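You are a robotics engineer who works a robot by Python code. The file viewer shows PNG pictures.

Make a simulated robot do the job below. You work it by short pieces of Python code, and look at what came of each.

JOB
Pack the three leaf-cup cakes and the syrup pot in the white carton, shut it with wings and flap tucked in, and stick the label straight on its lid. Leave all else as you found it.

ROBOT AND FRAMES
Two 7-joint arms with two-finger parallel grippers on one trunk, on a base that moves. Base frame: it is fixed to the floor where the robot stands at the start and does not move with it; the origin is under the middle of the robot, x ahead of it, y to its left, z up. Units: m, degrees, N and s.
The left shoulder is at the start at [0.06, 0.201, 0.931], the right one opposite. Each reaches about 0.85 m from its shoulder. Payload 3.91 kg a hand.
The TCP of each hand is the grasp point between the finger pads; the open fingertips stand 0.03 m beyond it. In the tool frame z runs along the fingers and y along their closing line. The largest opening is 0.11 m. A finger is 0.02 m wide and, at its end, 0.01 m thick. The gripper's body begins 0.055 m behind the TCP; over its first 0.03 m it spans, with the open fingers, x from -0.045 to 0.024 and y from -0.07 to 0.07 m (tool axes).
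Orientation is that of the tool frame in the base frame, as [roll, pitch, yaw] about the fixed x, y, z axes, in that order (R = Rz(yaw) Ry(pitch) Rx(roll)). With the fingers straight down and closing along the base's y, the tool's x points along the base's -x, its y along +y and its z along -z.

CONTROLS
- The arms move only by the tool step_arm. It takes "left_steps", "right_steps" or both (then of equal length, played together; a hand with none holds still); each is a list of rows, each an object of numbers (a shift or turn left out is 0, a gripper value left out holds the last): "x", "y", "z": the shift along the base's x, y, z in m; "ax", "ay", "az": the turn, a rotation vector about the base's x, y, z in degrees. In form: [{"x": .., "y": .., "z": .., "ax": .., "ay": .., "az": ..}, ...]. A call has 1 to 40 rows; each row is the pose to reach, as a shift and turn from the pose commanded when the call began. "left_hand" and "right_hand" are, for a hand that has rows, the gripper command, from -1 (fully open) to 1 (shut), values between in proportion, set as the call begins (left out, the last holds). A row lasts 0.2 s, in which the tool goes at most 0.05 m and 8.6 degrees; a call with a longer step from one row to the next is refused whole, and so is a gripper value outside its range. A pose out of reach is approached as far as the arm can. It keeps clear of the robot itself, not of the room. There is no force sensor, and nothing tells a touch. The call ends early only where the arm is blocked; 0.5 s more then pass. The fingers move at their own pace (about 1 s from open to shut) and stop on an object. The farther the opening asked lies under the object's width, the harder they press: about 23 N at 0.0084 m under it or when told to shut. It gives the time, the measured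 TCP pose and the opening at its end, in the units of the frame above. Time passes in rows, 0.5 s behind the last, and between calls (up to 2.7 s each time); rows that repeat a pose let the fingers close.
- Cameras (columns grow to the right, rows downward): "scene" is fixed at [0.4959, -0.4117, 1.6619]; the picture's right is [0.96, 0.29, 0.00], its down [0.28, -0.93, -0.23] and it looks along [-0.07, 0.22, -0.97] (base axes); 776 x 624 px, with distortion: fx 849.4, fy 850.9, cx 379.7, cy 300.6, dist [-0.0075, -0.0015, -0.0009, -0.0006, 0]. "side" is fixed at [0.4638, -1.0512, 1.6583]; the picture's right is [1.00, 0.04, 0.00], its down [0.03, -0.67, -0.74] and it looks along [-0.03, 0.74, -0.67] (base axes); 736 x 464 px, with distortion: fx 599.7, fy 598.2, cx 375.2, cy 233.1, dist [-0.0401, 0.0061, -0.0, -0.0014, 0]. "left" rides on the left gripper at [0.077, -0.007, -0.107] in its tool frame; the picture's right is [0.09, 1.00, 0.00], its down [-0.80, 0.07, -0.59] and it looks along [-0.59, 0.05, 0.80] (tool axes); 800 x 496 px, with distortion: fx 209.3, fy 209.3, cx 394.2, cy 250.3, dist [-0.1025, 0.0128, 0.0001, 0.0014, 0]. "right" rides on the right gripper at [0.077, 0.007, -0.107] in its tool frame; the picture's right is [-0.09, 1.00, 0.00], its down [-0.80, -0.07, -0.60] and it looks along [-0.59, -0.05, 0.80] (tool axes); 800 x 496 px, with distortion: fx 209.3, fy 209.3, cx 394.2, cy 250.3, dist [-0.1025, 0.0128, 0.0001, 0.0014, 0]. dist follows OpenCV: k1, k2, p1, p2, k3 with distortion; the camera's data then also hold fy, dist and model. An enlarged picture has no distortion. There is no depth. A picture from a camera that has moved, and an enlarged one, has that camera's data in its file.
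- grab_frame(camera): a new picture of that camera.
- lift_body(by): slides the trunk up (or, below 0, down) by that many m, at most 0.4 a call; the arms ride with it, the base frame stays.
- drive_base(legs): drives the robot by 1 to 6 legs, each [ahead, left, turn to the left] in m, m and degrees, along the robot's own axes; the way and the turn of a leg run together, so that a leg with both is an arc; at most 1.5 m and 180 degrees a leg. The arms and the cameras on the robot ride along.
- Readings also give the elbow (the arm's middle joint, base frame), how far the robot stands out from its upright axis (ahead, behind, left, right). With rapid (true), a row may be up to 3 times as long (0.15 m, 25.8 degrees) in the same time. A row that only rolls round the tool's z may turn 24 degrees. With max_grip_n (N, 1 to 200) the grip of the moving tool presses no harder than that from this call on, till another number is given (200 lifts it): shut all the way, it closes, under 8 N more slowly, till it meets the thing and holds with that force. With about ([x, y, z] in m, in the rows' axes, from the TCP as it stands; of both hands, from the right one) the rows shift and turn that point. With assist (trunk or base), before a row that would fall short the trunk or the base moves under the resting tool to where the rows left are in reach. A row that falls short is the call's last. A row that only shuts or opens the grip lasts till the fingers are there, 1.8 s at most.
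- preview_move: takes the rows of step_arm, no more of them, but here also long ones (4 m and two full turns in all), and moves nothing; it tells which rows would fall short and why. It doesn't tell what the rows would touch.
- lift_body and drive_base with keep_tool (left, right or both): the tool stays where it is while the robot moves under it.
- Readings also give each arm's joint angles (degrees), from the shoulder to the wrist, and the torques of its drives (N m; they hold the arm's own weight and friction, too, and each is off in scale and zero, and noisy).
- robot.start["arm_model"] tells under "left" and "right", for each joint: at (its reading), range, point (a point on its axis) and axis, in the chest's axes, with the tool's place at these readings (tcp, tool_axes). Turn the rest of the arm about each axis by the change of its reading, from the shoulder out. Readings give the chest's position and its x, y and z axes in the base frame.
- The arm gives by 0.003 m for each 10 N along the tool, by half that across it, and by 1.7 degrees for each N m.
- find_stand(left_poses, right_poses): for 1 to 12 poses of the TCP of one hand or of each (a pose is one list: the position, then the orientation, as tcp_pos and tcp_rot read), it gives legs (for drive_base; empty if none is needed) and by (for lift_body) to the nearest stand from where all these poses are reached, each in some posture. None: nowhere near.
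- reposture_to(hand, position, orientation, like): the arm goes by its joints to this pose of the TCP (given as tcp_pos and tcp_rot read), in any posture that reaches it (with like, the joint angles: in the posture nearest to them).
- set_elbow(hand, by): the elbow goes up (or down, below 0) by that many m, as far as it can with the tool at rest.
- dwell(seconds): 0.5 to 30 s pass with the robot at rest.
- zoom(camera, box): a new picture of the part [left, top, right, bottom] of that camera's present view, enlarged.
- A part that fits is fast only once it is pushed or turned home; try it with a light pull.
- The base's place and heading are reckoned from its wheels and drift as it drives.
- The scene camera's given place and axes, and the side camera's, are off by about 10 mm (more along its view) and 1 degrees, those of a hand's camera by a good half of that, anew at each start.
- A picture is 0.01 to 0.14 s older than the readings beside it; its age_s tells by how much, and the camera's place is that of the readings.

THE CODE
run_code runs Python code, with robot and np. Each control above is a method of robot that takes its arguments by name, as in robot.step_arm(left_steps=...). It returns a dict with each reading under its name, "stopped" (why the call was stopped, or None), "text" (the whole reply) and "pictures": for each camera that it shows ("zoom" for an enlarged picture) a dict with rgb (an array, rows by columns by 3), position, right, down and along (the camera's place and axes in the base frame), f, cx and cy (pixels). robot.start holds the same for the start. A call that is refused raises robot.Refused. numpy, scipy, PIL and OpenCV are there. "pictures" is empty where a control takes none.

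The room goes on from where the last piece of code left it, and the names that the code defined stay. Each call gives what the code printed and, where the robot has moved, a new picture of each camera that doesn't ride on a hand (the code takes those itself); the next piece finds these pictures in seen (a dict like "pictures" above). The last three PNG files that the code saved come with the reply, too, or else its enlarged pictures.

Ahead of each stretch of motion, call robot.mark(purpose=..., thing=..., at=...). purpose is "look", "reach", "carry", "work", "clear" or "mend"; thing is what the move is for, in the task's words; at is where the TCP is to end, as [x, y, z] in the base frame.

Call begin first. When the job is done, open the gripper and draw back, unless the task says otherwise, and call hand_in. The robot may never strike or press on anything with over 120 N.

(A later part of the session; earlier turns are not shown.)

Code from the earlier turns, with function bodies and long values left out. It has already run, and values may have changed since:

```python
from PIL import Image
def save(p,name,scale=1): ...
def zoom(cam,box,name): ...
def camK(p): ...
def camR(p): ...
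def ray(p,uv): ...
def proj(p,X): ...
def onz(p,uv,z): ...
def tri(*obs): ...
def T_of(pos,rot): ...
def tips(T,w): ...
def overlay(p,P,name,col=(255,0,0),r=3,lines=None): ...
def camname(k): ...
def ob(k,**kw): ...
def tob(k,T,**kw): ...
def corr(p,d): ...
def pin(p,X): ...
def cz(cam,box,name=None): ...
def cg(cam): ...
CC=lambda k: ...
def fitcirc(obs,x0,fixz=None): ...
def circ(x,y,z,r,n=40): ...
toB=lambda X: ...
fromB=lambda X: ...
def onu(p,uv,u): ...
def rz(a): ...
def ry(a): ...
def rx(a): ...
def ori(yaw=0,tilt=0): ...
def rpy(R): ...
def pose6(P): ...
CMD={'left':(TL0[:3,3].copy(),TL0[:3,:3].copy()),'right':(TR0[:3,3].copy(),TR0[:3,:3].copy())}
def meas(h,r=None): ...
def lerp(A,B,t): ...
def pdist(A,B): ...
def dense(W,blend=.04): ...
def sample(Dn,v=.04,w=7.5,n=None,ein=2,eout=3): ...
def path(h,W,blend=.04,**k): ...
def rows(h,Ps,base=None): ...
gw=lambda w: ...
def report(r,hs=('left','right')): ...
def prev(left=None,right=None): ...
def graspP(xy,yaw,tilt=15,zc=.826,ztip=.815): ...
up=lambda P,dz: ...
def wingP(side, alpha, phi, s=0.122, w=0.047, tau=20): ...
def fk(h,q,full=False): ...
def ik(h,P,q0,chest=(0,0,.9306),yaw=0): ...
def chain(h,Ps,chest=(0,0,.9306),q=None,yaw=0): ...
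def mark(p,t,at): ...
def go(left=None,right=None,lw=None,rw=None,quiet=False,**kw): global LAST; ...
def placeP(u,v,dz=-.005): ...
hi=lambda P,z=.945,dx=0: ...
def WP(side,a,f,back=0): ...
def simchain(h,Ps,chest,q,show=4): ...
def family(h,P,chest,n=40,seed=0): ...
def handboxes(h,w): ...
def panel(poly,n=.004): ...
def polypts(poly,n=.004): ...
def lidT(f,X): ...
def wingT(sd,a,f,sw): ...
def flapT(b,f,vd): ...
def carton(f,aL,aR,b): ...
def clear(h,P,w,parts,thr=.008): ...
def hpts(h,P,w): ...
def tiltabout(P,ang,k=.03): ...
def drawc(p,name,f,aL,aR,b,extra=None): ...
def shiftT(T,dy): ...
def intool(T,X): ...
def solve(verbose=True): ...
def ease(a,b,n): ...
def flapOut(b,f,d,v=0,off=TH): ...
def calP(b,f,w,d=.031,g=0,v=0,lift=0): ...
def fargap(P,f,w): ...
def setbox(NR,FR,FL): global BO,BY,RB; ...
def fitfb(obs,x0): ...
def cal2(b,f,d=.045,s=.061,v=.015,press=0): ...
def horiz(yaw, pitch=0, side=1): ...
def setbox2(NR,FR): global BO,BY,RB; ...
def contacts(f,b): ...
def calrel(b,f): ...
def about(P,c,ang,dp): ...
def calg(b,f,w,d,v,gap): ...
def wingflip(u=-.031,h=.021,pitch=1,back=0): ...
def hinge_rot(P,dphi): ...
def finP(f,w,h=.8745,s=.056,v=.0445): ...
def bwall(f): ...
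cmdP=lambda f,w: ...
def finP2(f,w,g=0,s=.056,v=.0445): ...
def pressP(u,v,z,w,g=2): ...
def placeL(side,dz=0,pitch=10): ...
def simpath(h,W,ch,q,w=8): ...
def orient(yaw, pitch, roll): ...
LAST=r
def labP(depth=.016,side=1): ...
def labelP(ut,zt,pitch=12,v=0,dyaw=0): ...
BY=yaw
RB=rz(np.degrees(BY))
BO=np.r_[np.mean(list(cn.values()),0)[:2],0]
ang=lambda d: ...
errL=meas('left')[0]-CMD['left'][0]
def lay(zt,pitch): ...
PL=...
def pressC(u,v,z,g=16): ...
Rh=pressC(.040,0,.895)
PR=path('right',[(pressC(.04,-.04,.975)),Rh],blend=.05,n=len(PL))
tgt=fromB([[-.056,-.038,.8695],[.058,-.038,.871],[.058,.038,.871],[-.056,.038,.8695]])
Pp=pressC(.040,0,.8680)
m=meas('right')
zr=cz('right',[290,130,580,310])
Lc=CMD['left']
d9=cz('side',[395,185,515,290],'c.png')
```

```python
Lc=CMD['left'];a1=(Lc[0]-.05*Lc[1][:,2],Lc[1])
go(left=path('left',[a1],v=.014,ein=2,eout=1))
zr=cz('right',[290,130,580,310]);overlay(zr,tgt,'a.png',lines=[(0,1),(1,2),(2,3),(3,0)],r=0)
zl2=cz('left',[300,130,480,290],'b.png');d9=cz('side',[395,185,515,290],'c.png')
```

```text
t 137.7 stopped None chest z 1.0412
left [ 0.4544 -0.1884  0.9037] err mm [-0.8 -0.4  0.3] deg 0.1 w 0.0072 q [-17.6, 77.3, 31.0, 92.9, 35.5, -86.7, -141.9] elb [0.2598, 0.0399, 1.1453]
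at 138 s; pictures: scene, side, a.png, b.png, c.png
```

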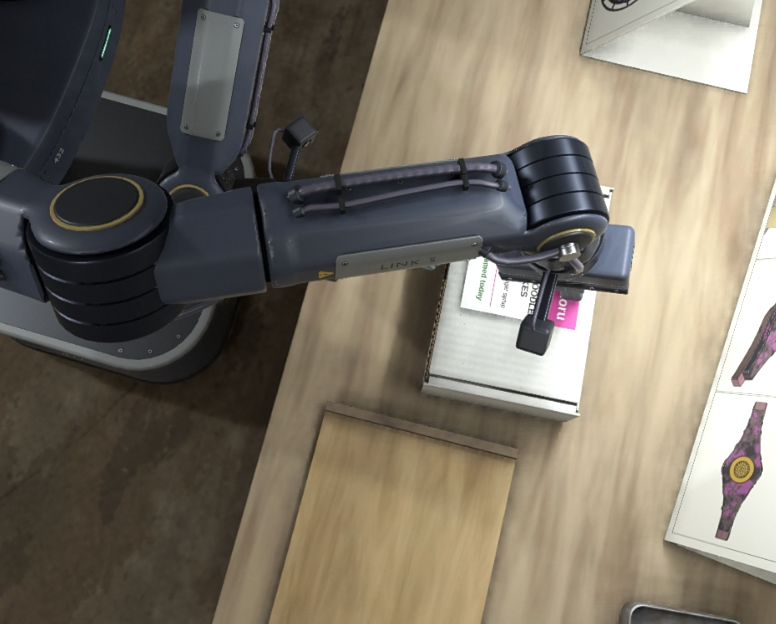

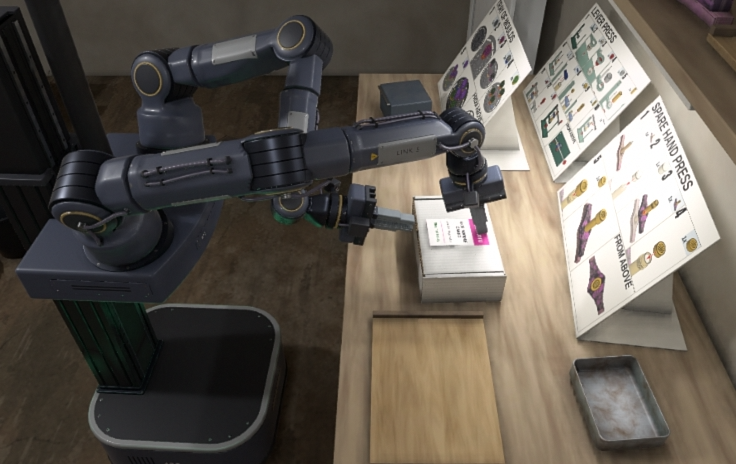

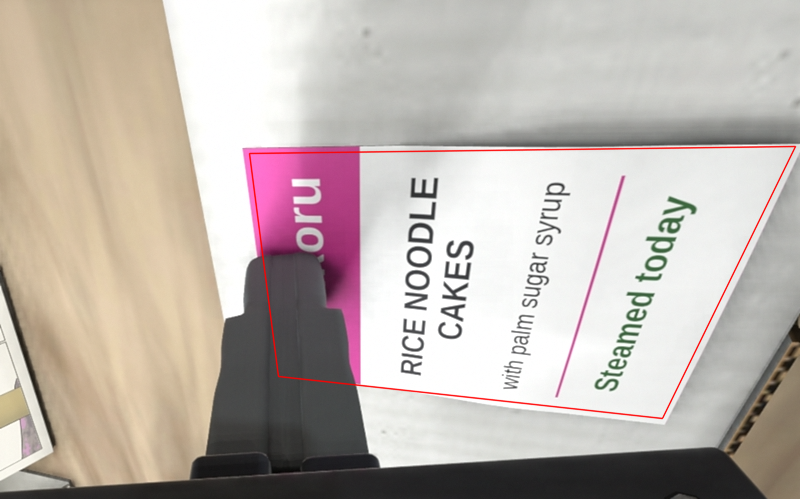

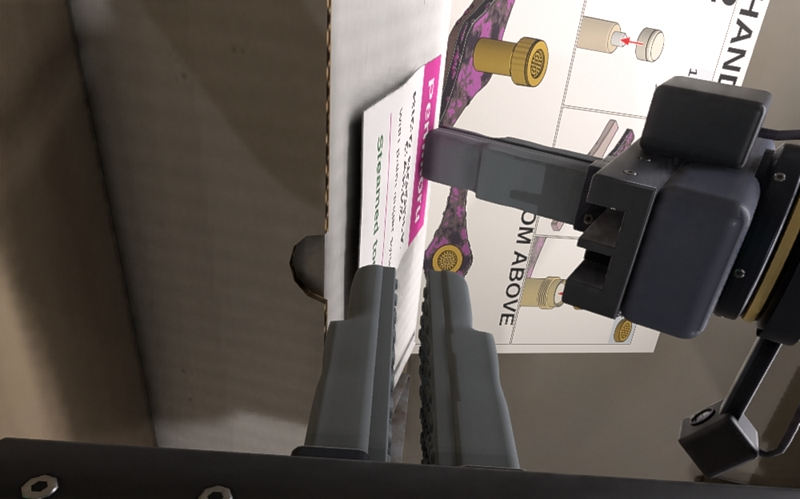

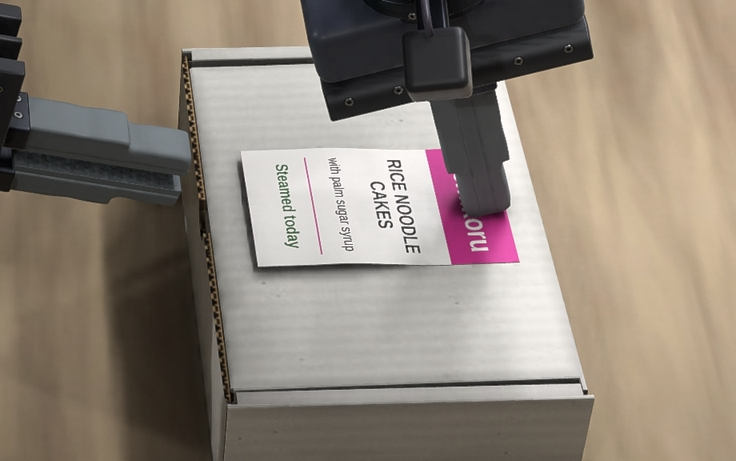

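```python
Lc=CMD['left'];Lend=(np.array([.385,-.03,.96]),Lc[1])
Pm=pressC(.001,0,.8668)
PR=path('right',[pressC(.04,0,.888),pressC(.001,0,.888),Pm],blend=.012,v=.013,ein=1,eout=3)
PL=path('left',[(Lc[0]+[-.045,.02,.03],Lc[1]),Lend],blend=.03,n=len(PR))
prev(PL,PR)
mark('work','label',Pm[0])
go(PL,PR,lw=.11)
m=meas('right');print('tip',toB(m[0]+m[1]@[0,.008,.03]),LAST['right_joint torques'])
d9=cz('side',[395,185,515,290],'a.png')
Pn=pressC(-.040,0,.8664)
mark('work','label',Pn[0])
go(right=path('right',[pressC(.001,0,.886),pressC(-.04,0,.886),Pn],blend=.012,v=.013,ein=1,eout=3))
m=meas('right');print('tip',toB(m[0]+m[1]@[0,.008,.03]),LAST['right_joint torques'])
d9=cz('side',[395,185,515,290],'b.png');zr=cz('right',[200,130,500,310],'c.png')
```

```text
every row is in reach
t 139.8 stopped None chest z 1.0416
left [ 0.3861 -0.0304  0.9605] err mm [ 1.1 -0.4  0.5] deg 0.4 w 0.1099 q [-1.7, 54.0, 31.8, 127.8, 33.1, -89.8, -133.4] elb [0.2188, 0.1682, 1.2306]
right [ 0.5725 -0.1775  0.9011] err mm [-0.1 -0.7  3.3] deg 0.4 w 0.0001 q [2.3, 67.1, 35.9, 53.9, -62.5, 64.5, -58.2] elb [0.2573, -0.3517, 1.1611]
tip [ 0.0009 -0.0008  0.8701] [-6.83, -16.85, 3.44, -3.19, 0.11, -0.17, -0.01]
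t 141.8 stopped None chest z 1.043
right [ 0.5317 -0.1805  0.8994] err mm [-0.1 -0.3  2. ] deg 0.3 w 0.0001 q [5.6, 61.1, 36.2, 68.2, -64.4, 60.7, -50.6] elb [0.2458, -0.3745, 1.1866]
tip [-0.04   -0.0004  0.8684] [-5.32, -16.95, 3.42, -3.37, -0.22, -0.01, -0.03]
at 142 s; pictures: scene, side, a.png, b.png, c.png
```

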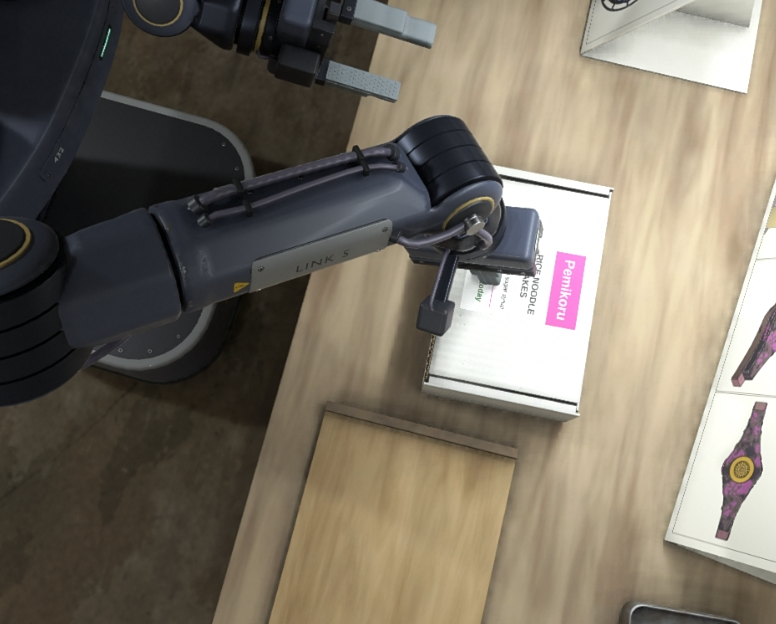

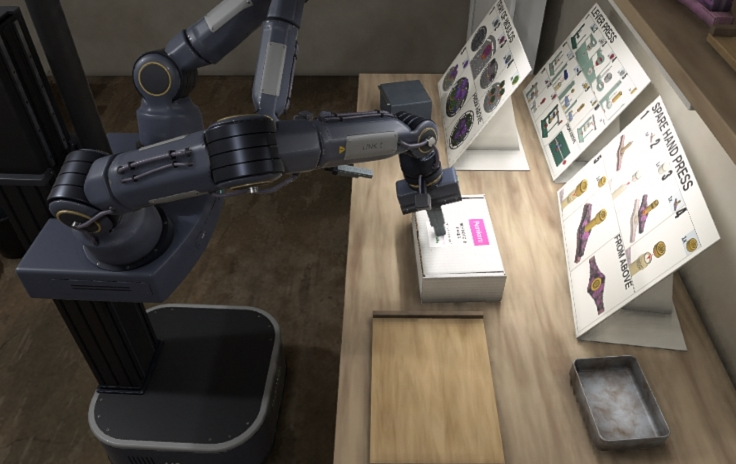

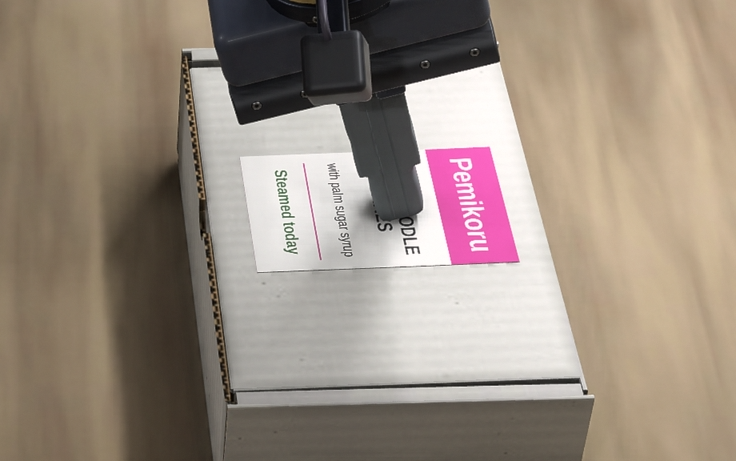

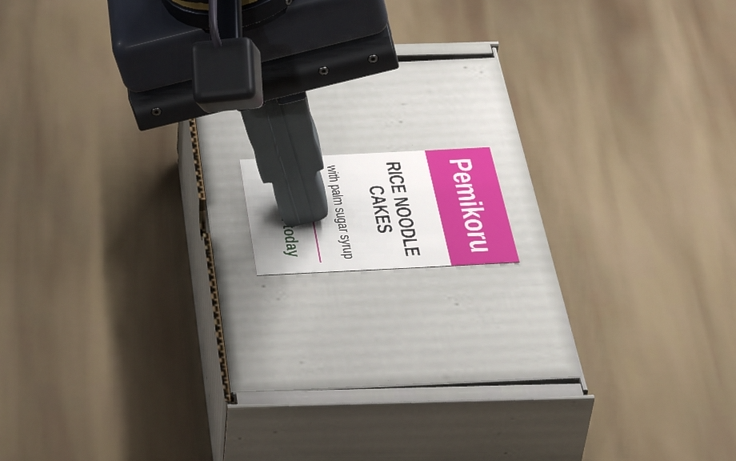

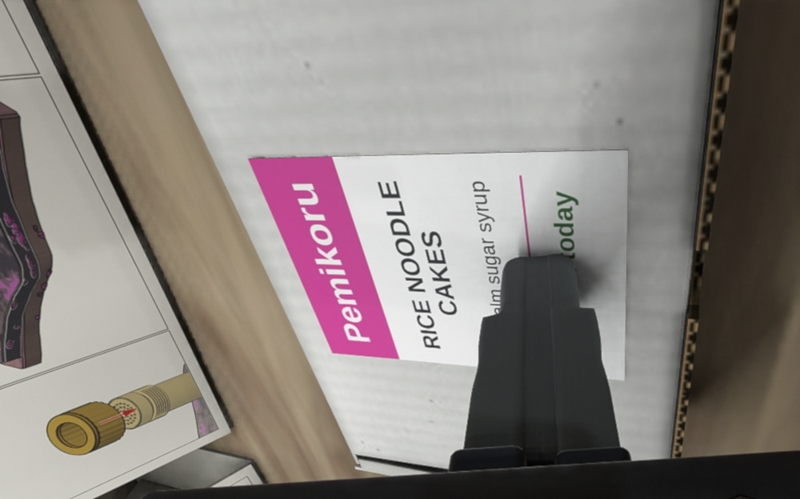

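```python
Rend=(np.array([.42,-.38,1.02]),CMD['right'][1])
mark('clear','label',Rend[0])
full=path('right',[up(CMD['right'],.08),Rend],blend=.05,v=.036,ein=1,eout=3)
k=next(i for i,P in enumerate(full) if P[0][2]>CMD['right'][0][2]+.035)+1
go(right=full[:k],quiet=True)
go(right=full[k:],rw=.11)
s9=cz('scene',[415,150,625,420],'a.png');d9=cz('side',[400,185,520,310],'b.png');zr=cz('right',[200,60,520,300],'c.png')
```

```text
t 144.8 stopped None chest z 1.0415
right [ 0.4193 -0.3817  1.0197] err mm [-0.7 -1.7 -0.3] deg 0.4 w 0.1097 q [38.2, 28.2, 48.8, 90.7, -47.1, 61.3, -72.9] elb [0.0749, -0.4869, 1.2903]
at 145 s; pictures: scene, side, a.png, b.png, c.png
```

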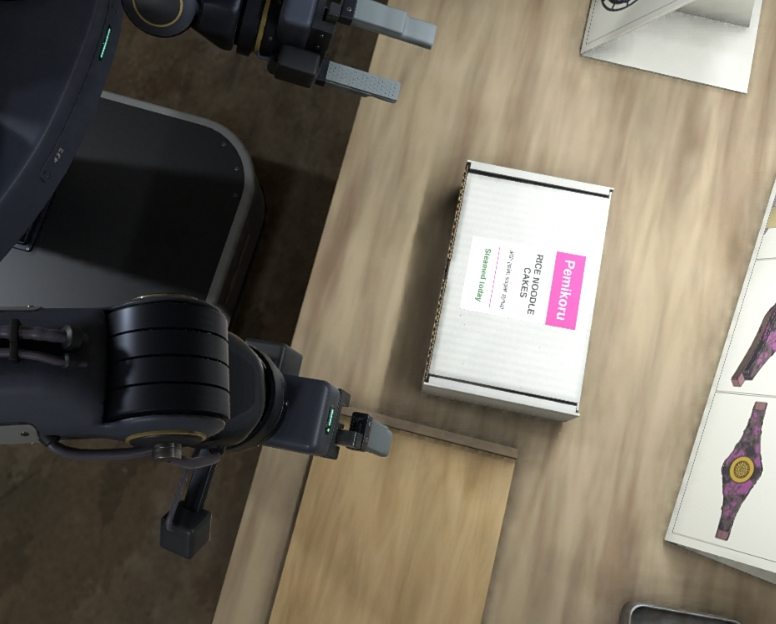

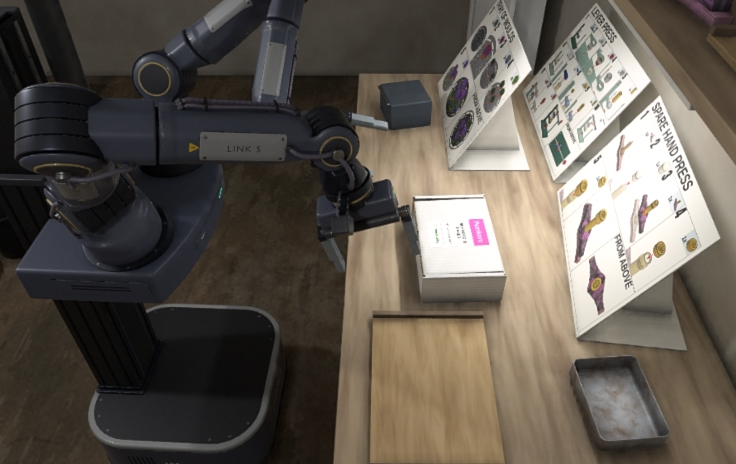

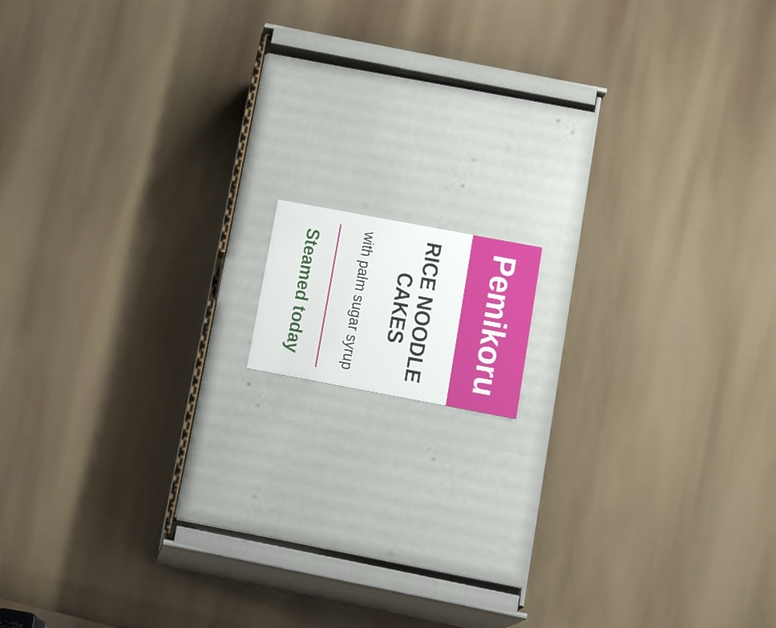

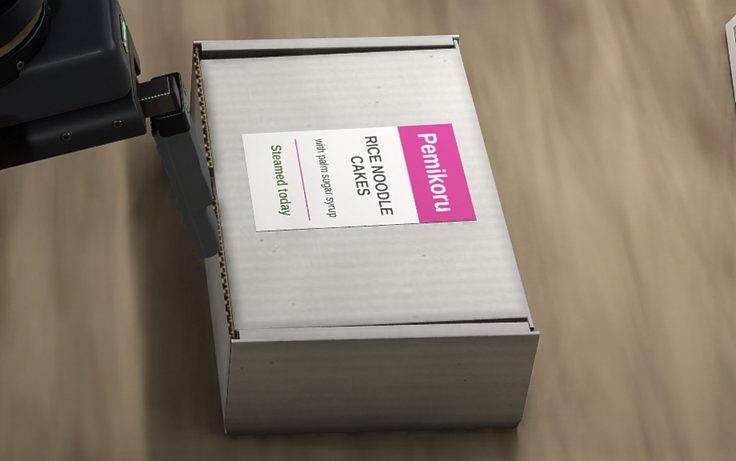

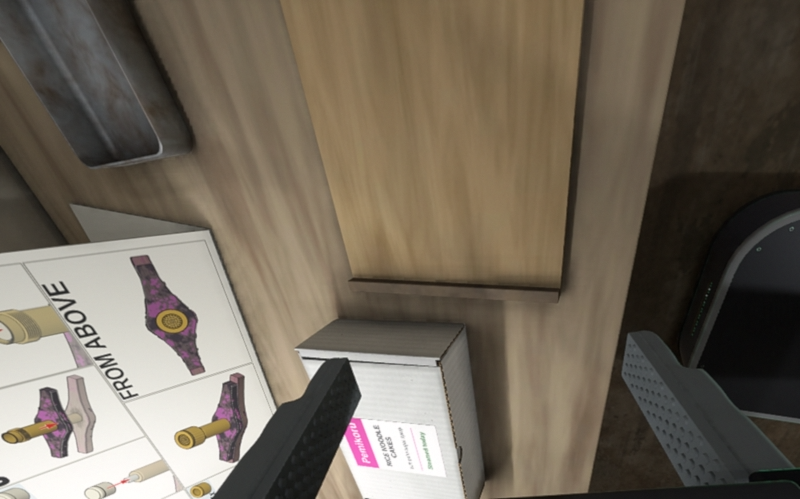

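```python
q={}
for n,(a,b) in dict(nl=((278,200),(242,134)),nr=((247,367),(256,231)),fl=((542,247),(453,124)),fr=((516,419),(477,221))).items():
    X,e=tri((s9,a),(d9,b));q[n]=toB(X);print(n,q[n],e)
print('angles',ang(q['fl']-q['nl']),ang(q['fr']-q['nr']),ang(q['nl']-q['nr'])-90,ang(q['fl']-q['fr'])-90,'centre',np.mean(list(q.values()),0))
print('lid front left corner',toB(tri((s9,(266,54)),(d9,(204,59)))[0]),'carton moved',BO[:2]-[.567,-.1785],np.degrees(BY)-2.2)
a=robot.start['pictures']['side']['rgb'];b=cg('side')['rgb']
Image.fromarray(np.hstack([a[:,330:],b[:,330:]])).resize((1218,696)).save('a.png')
cz('left',[300,150,560,340],'b.png')
```

```text
nl [-0.0554  0.0385  0.8678] [0.0001 0.0001]
nr [-0.0552 -0.0365  0.8668] [0.0001 0.0001]
fl [0.059  0.0397 0.8704] [0.0005 0.0005]
fr [ 0.059  -0.0365  0.8701] [0.0001 0.0001]
angles 0.6338702379714549 0.008990293094577323 0.12235070151146488 0.027791037328071866 centre [0.0018 0.0013 0.8688]
lid front left corner [-0.0715  0.1031  0.868 ] carton moved [0.0052 0.0017] 2.5103613980789756
at 145 s; pictures: a.png, b.png
```

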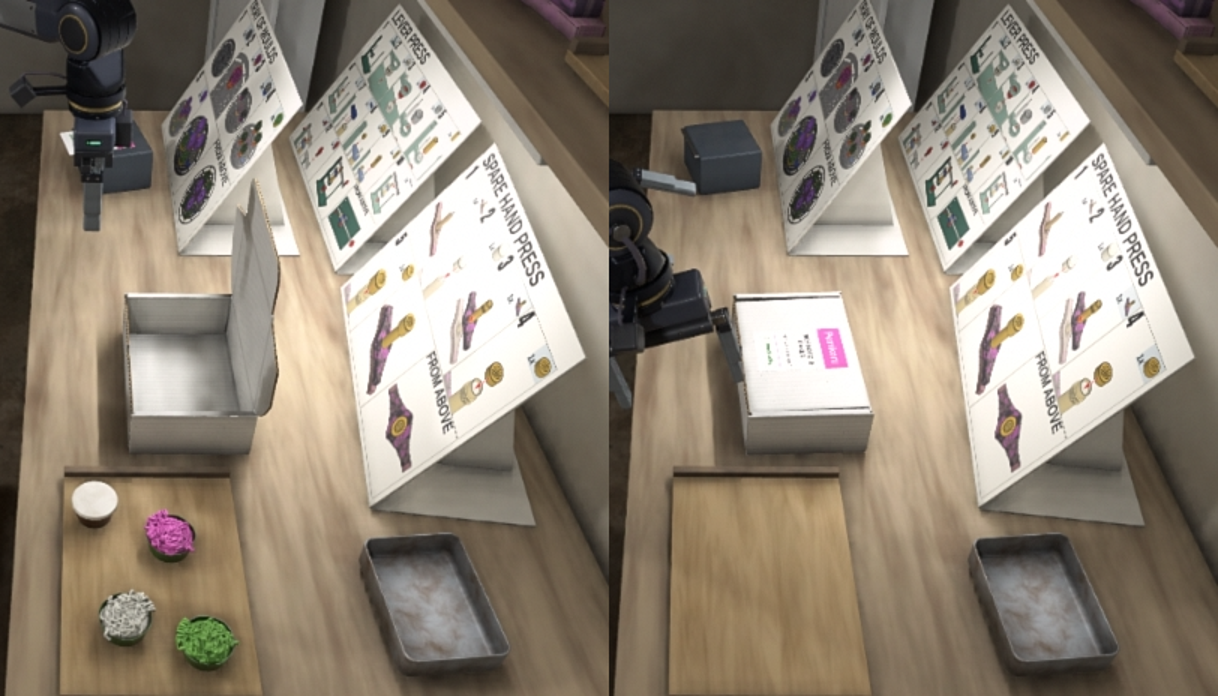

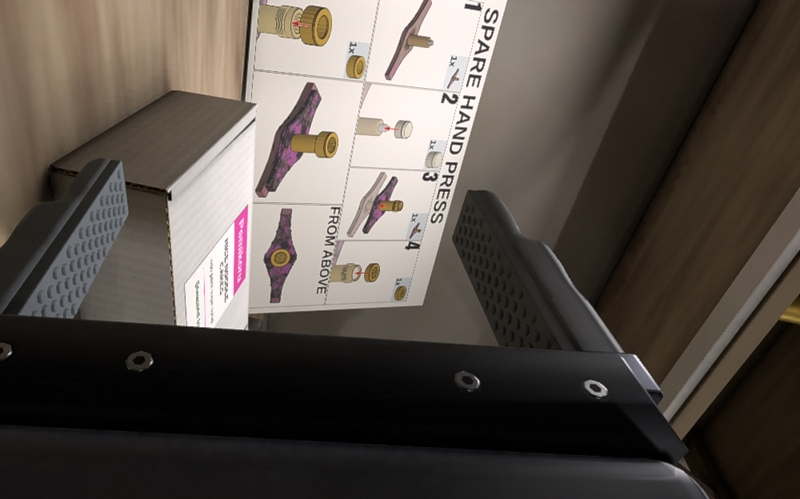

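Request:
hand_in()

```text
Handed in.
```

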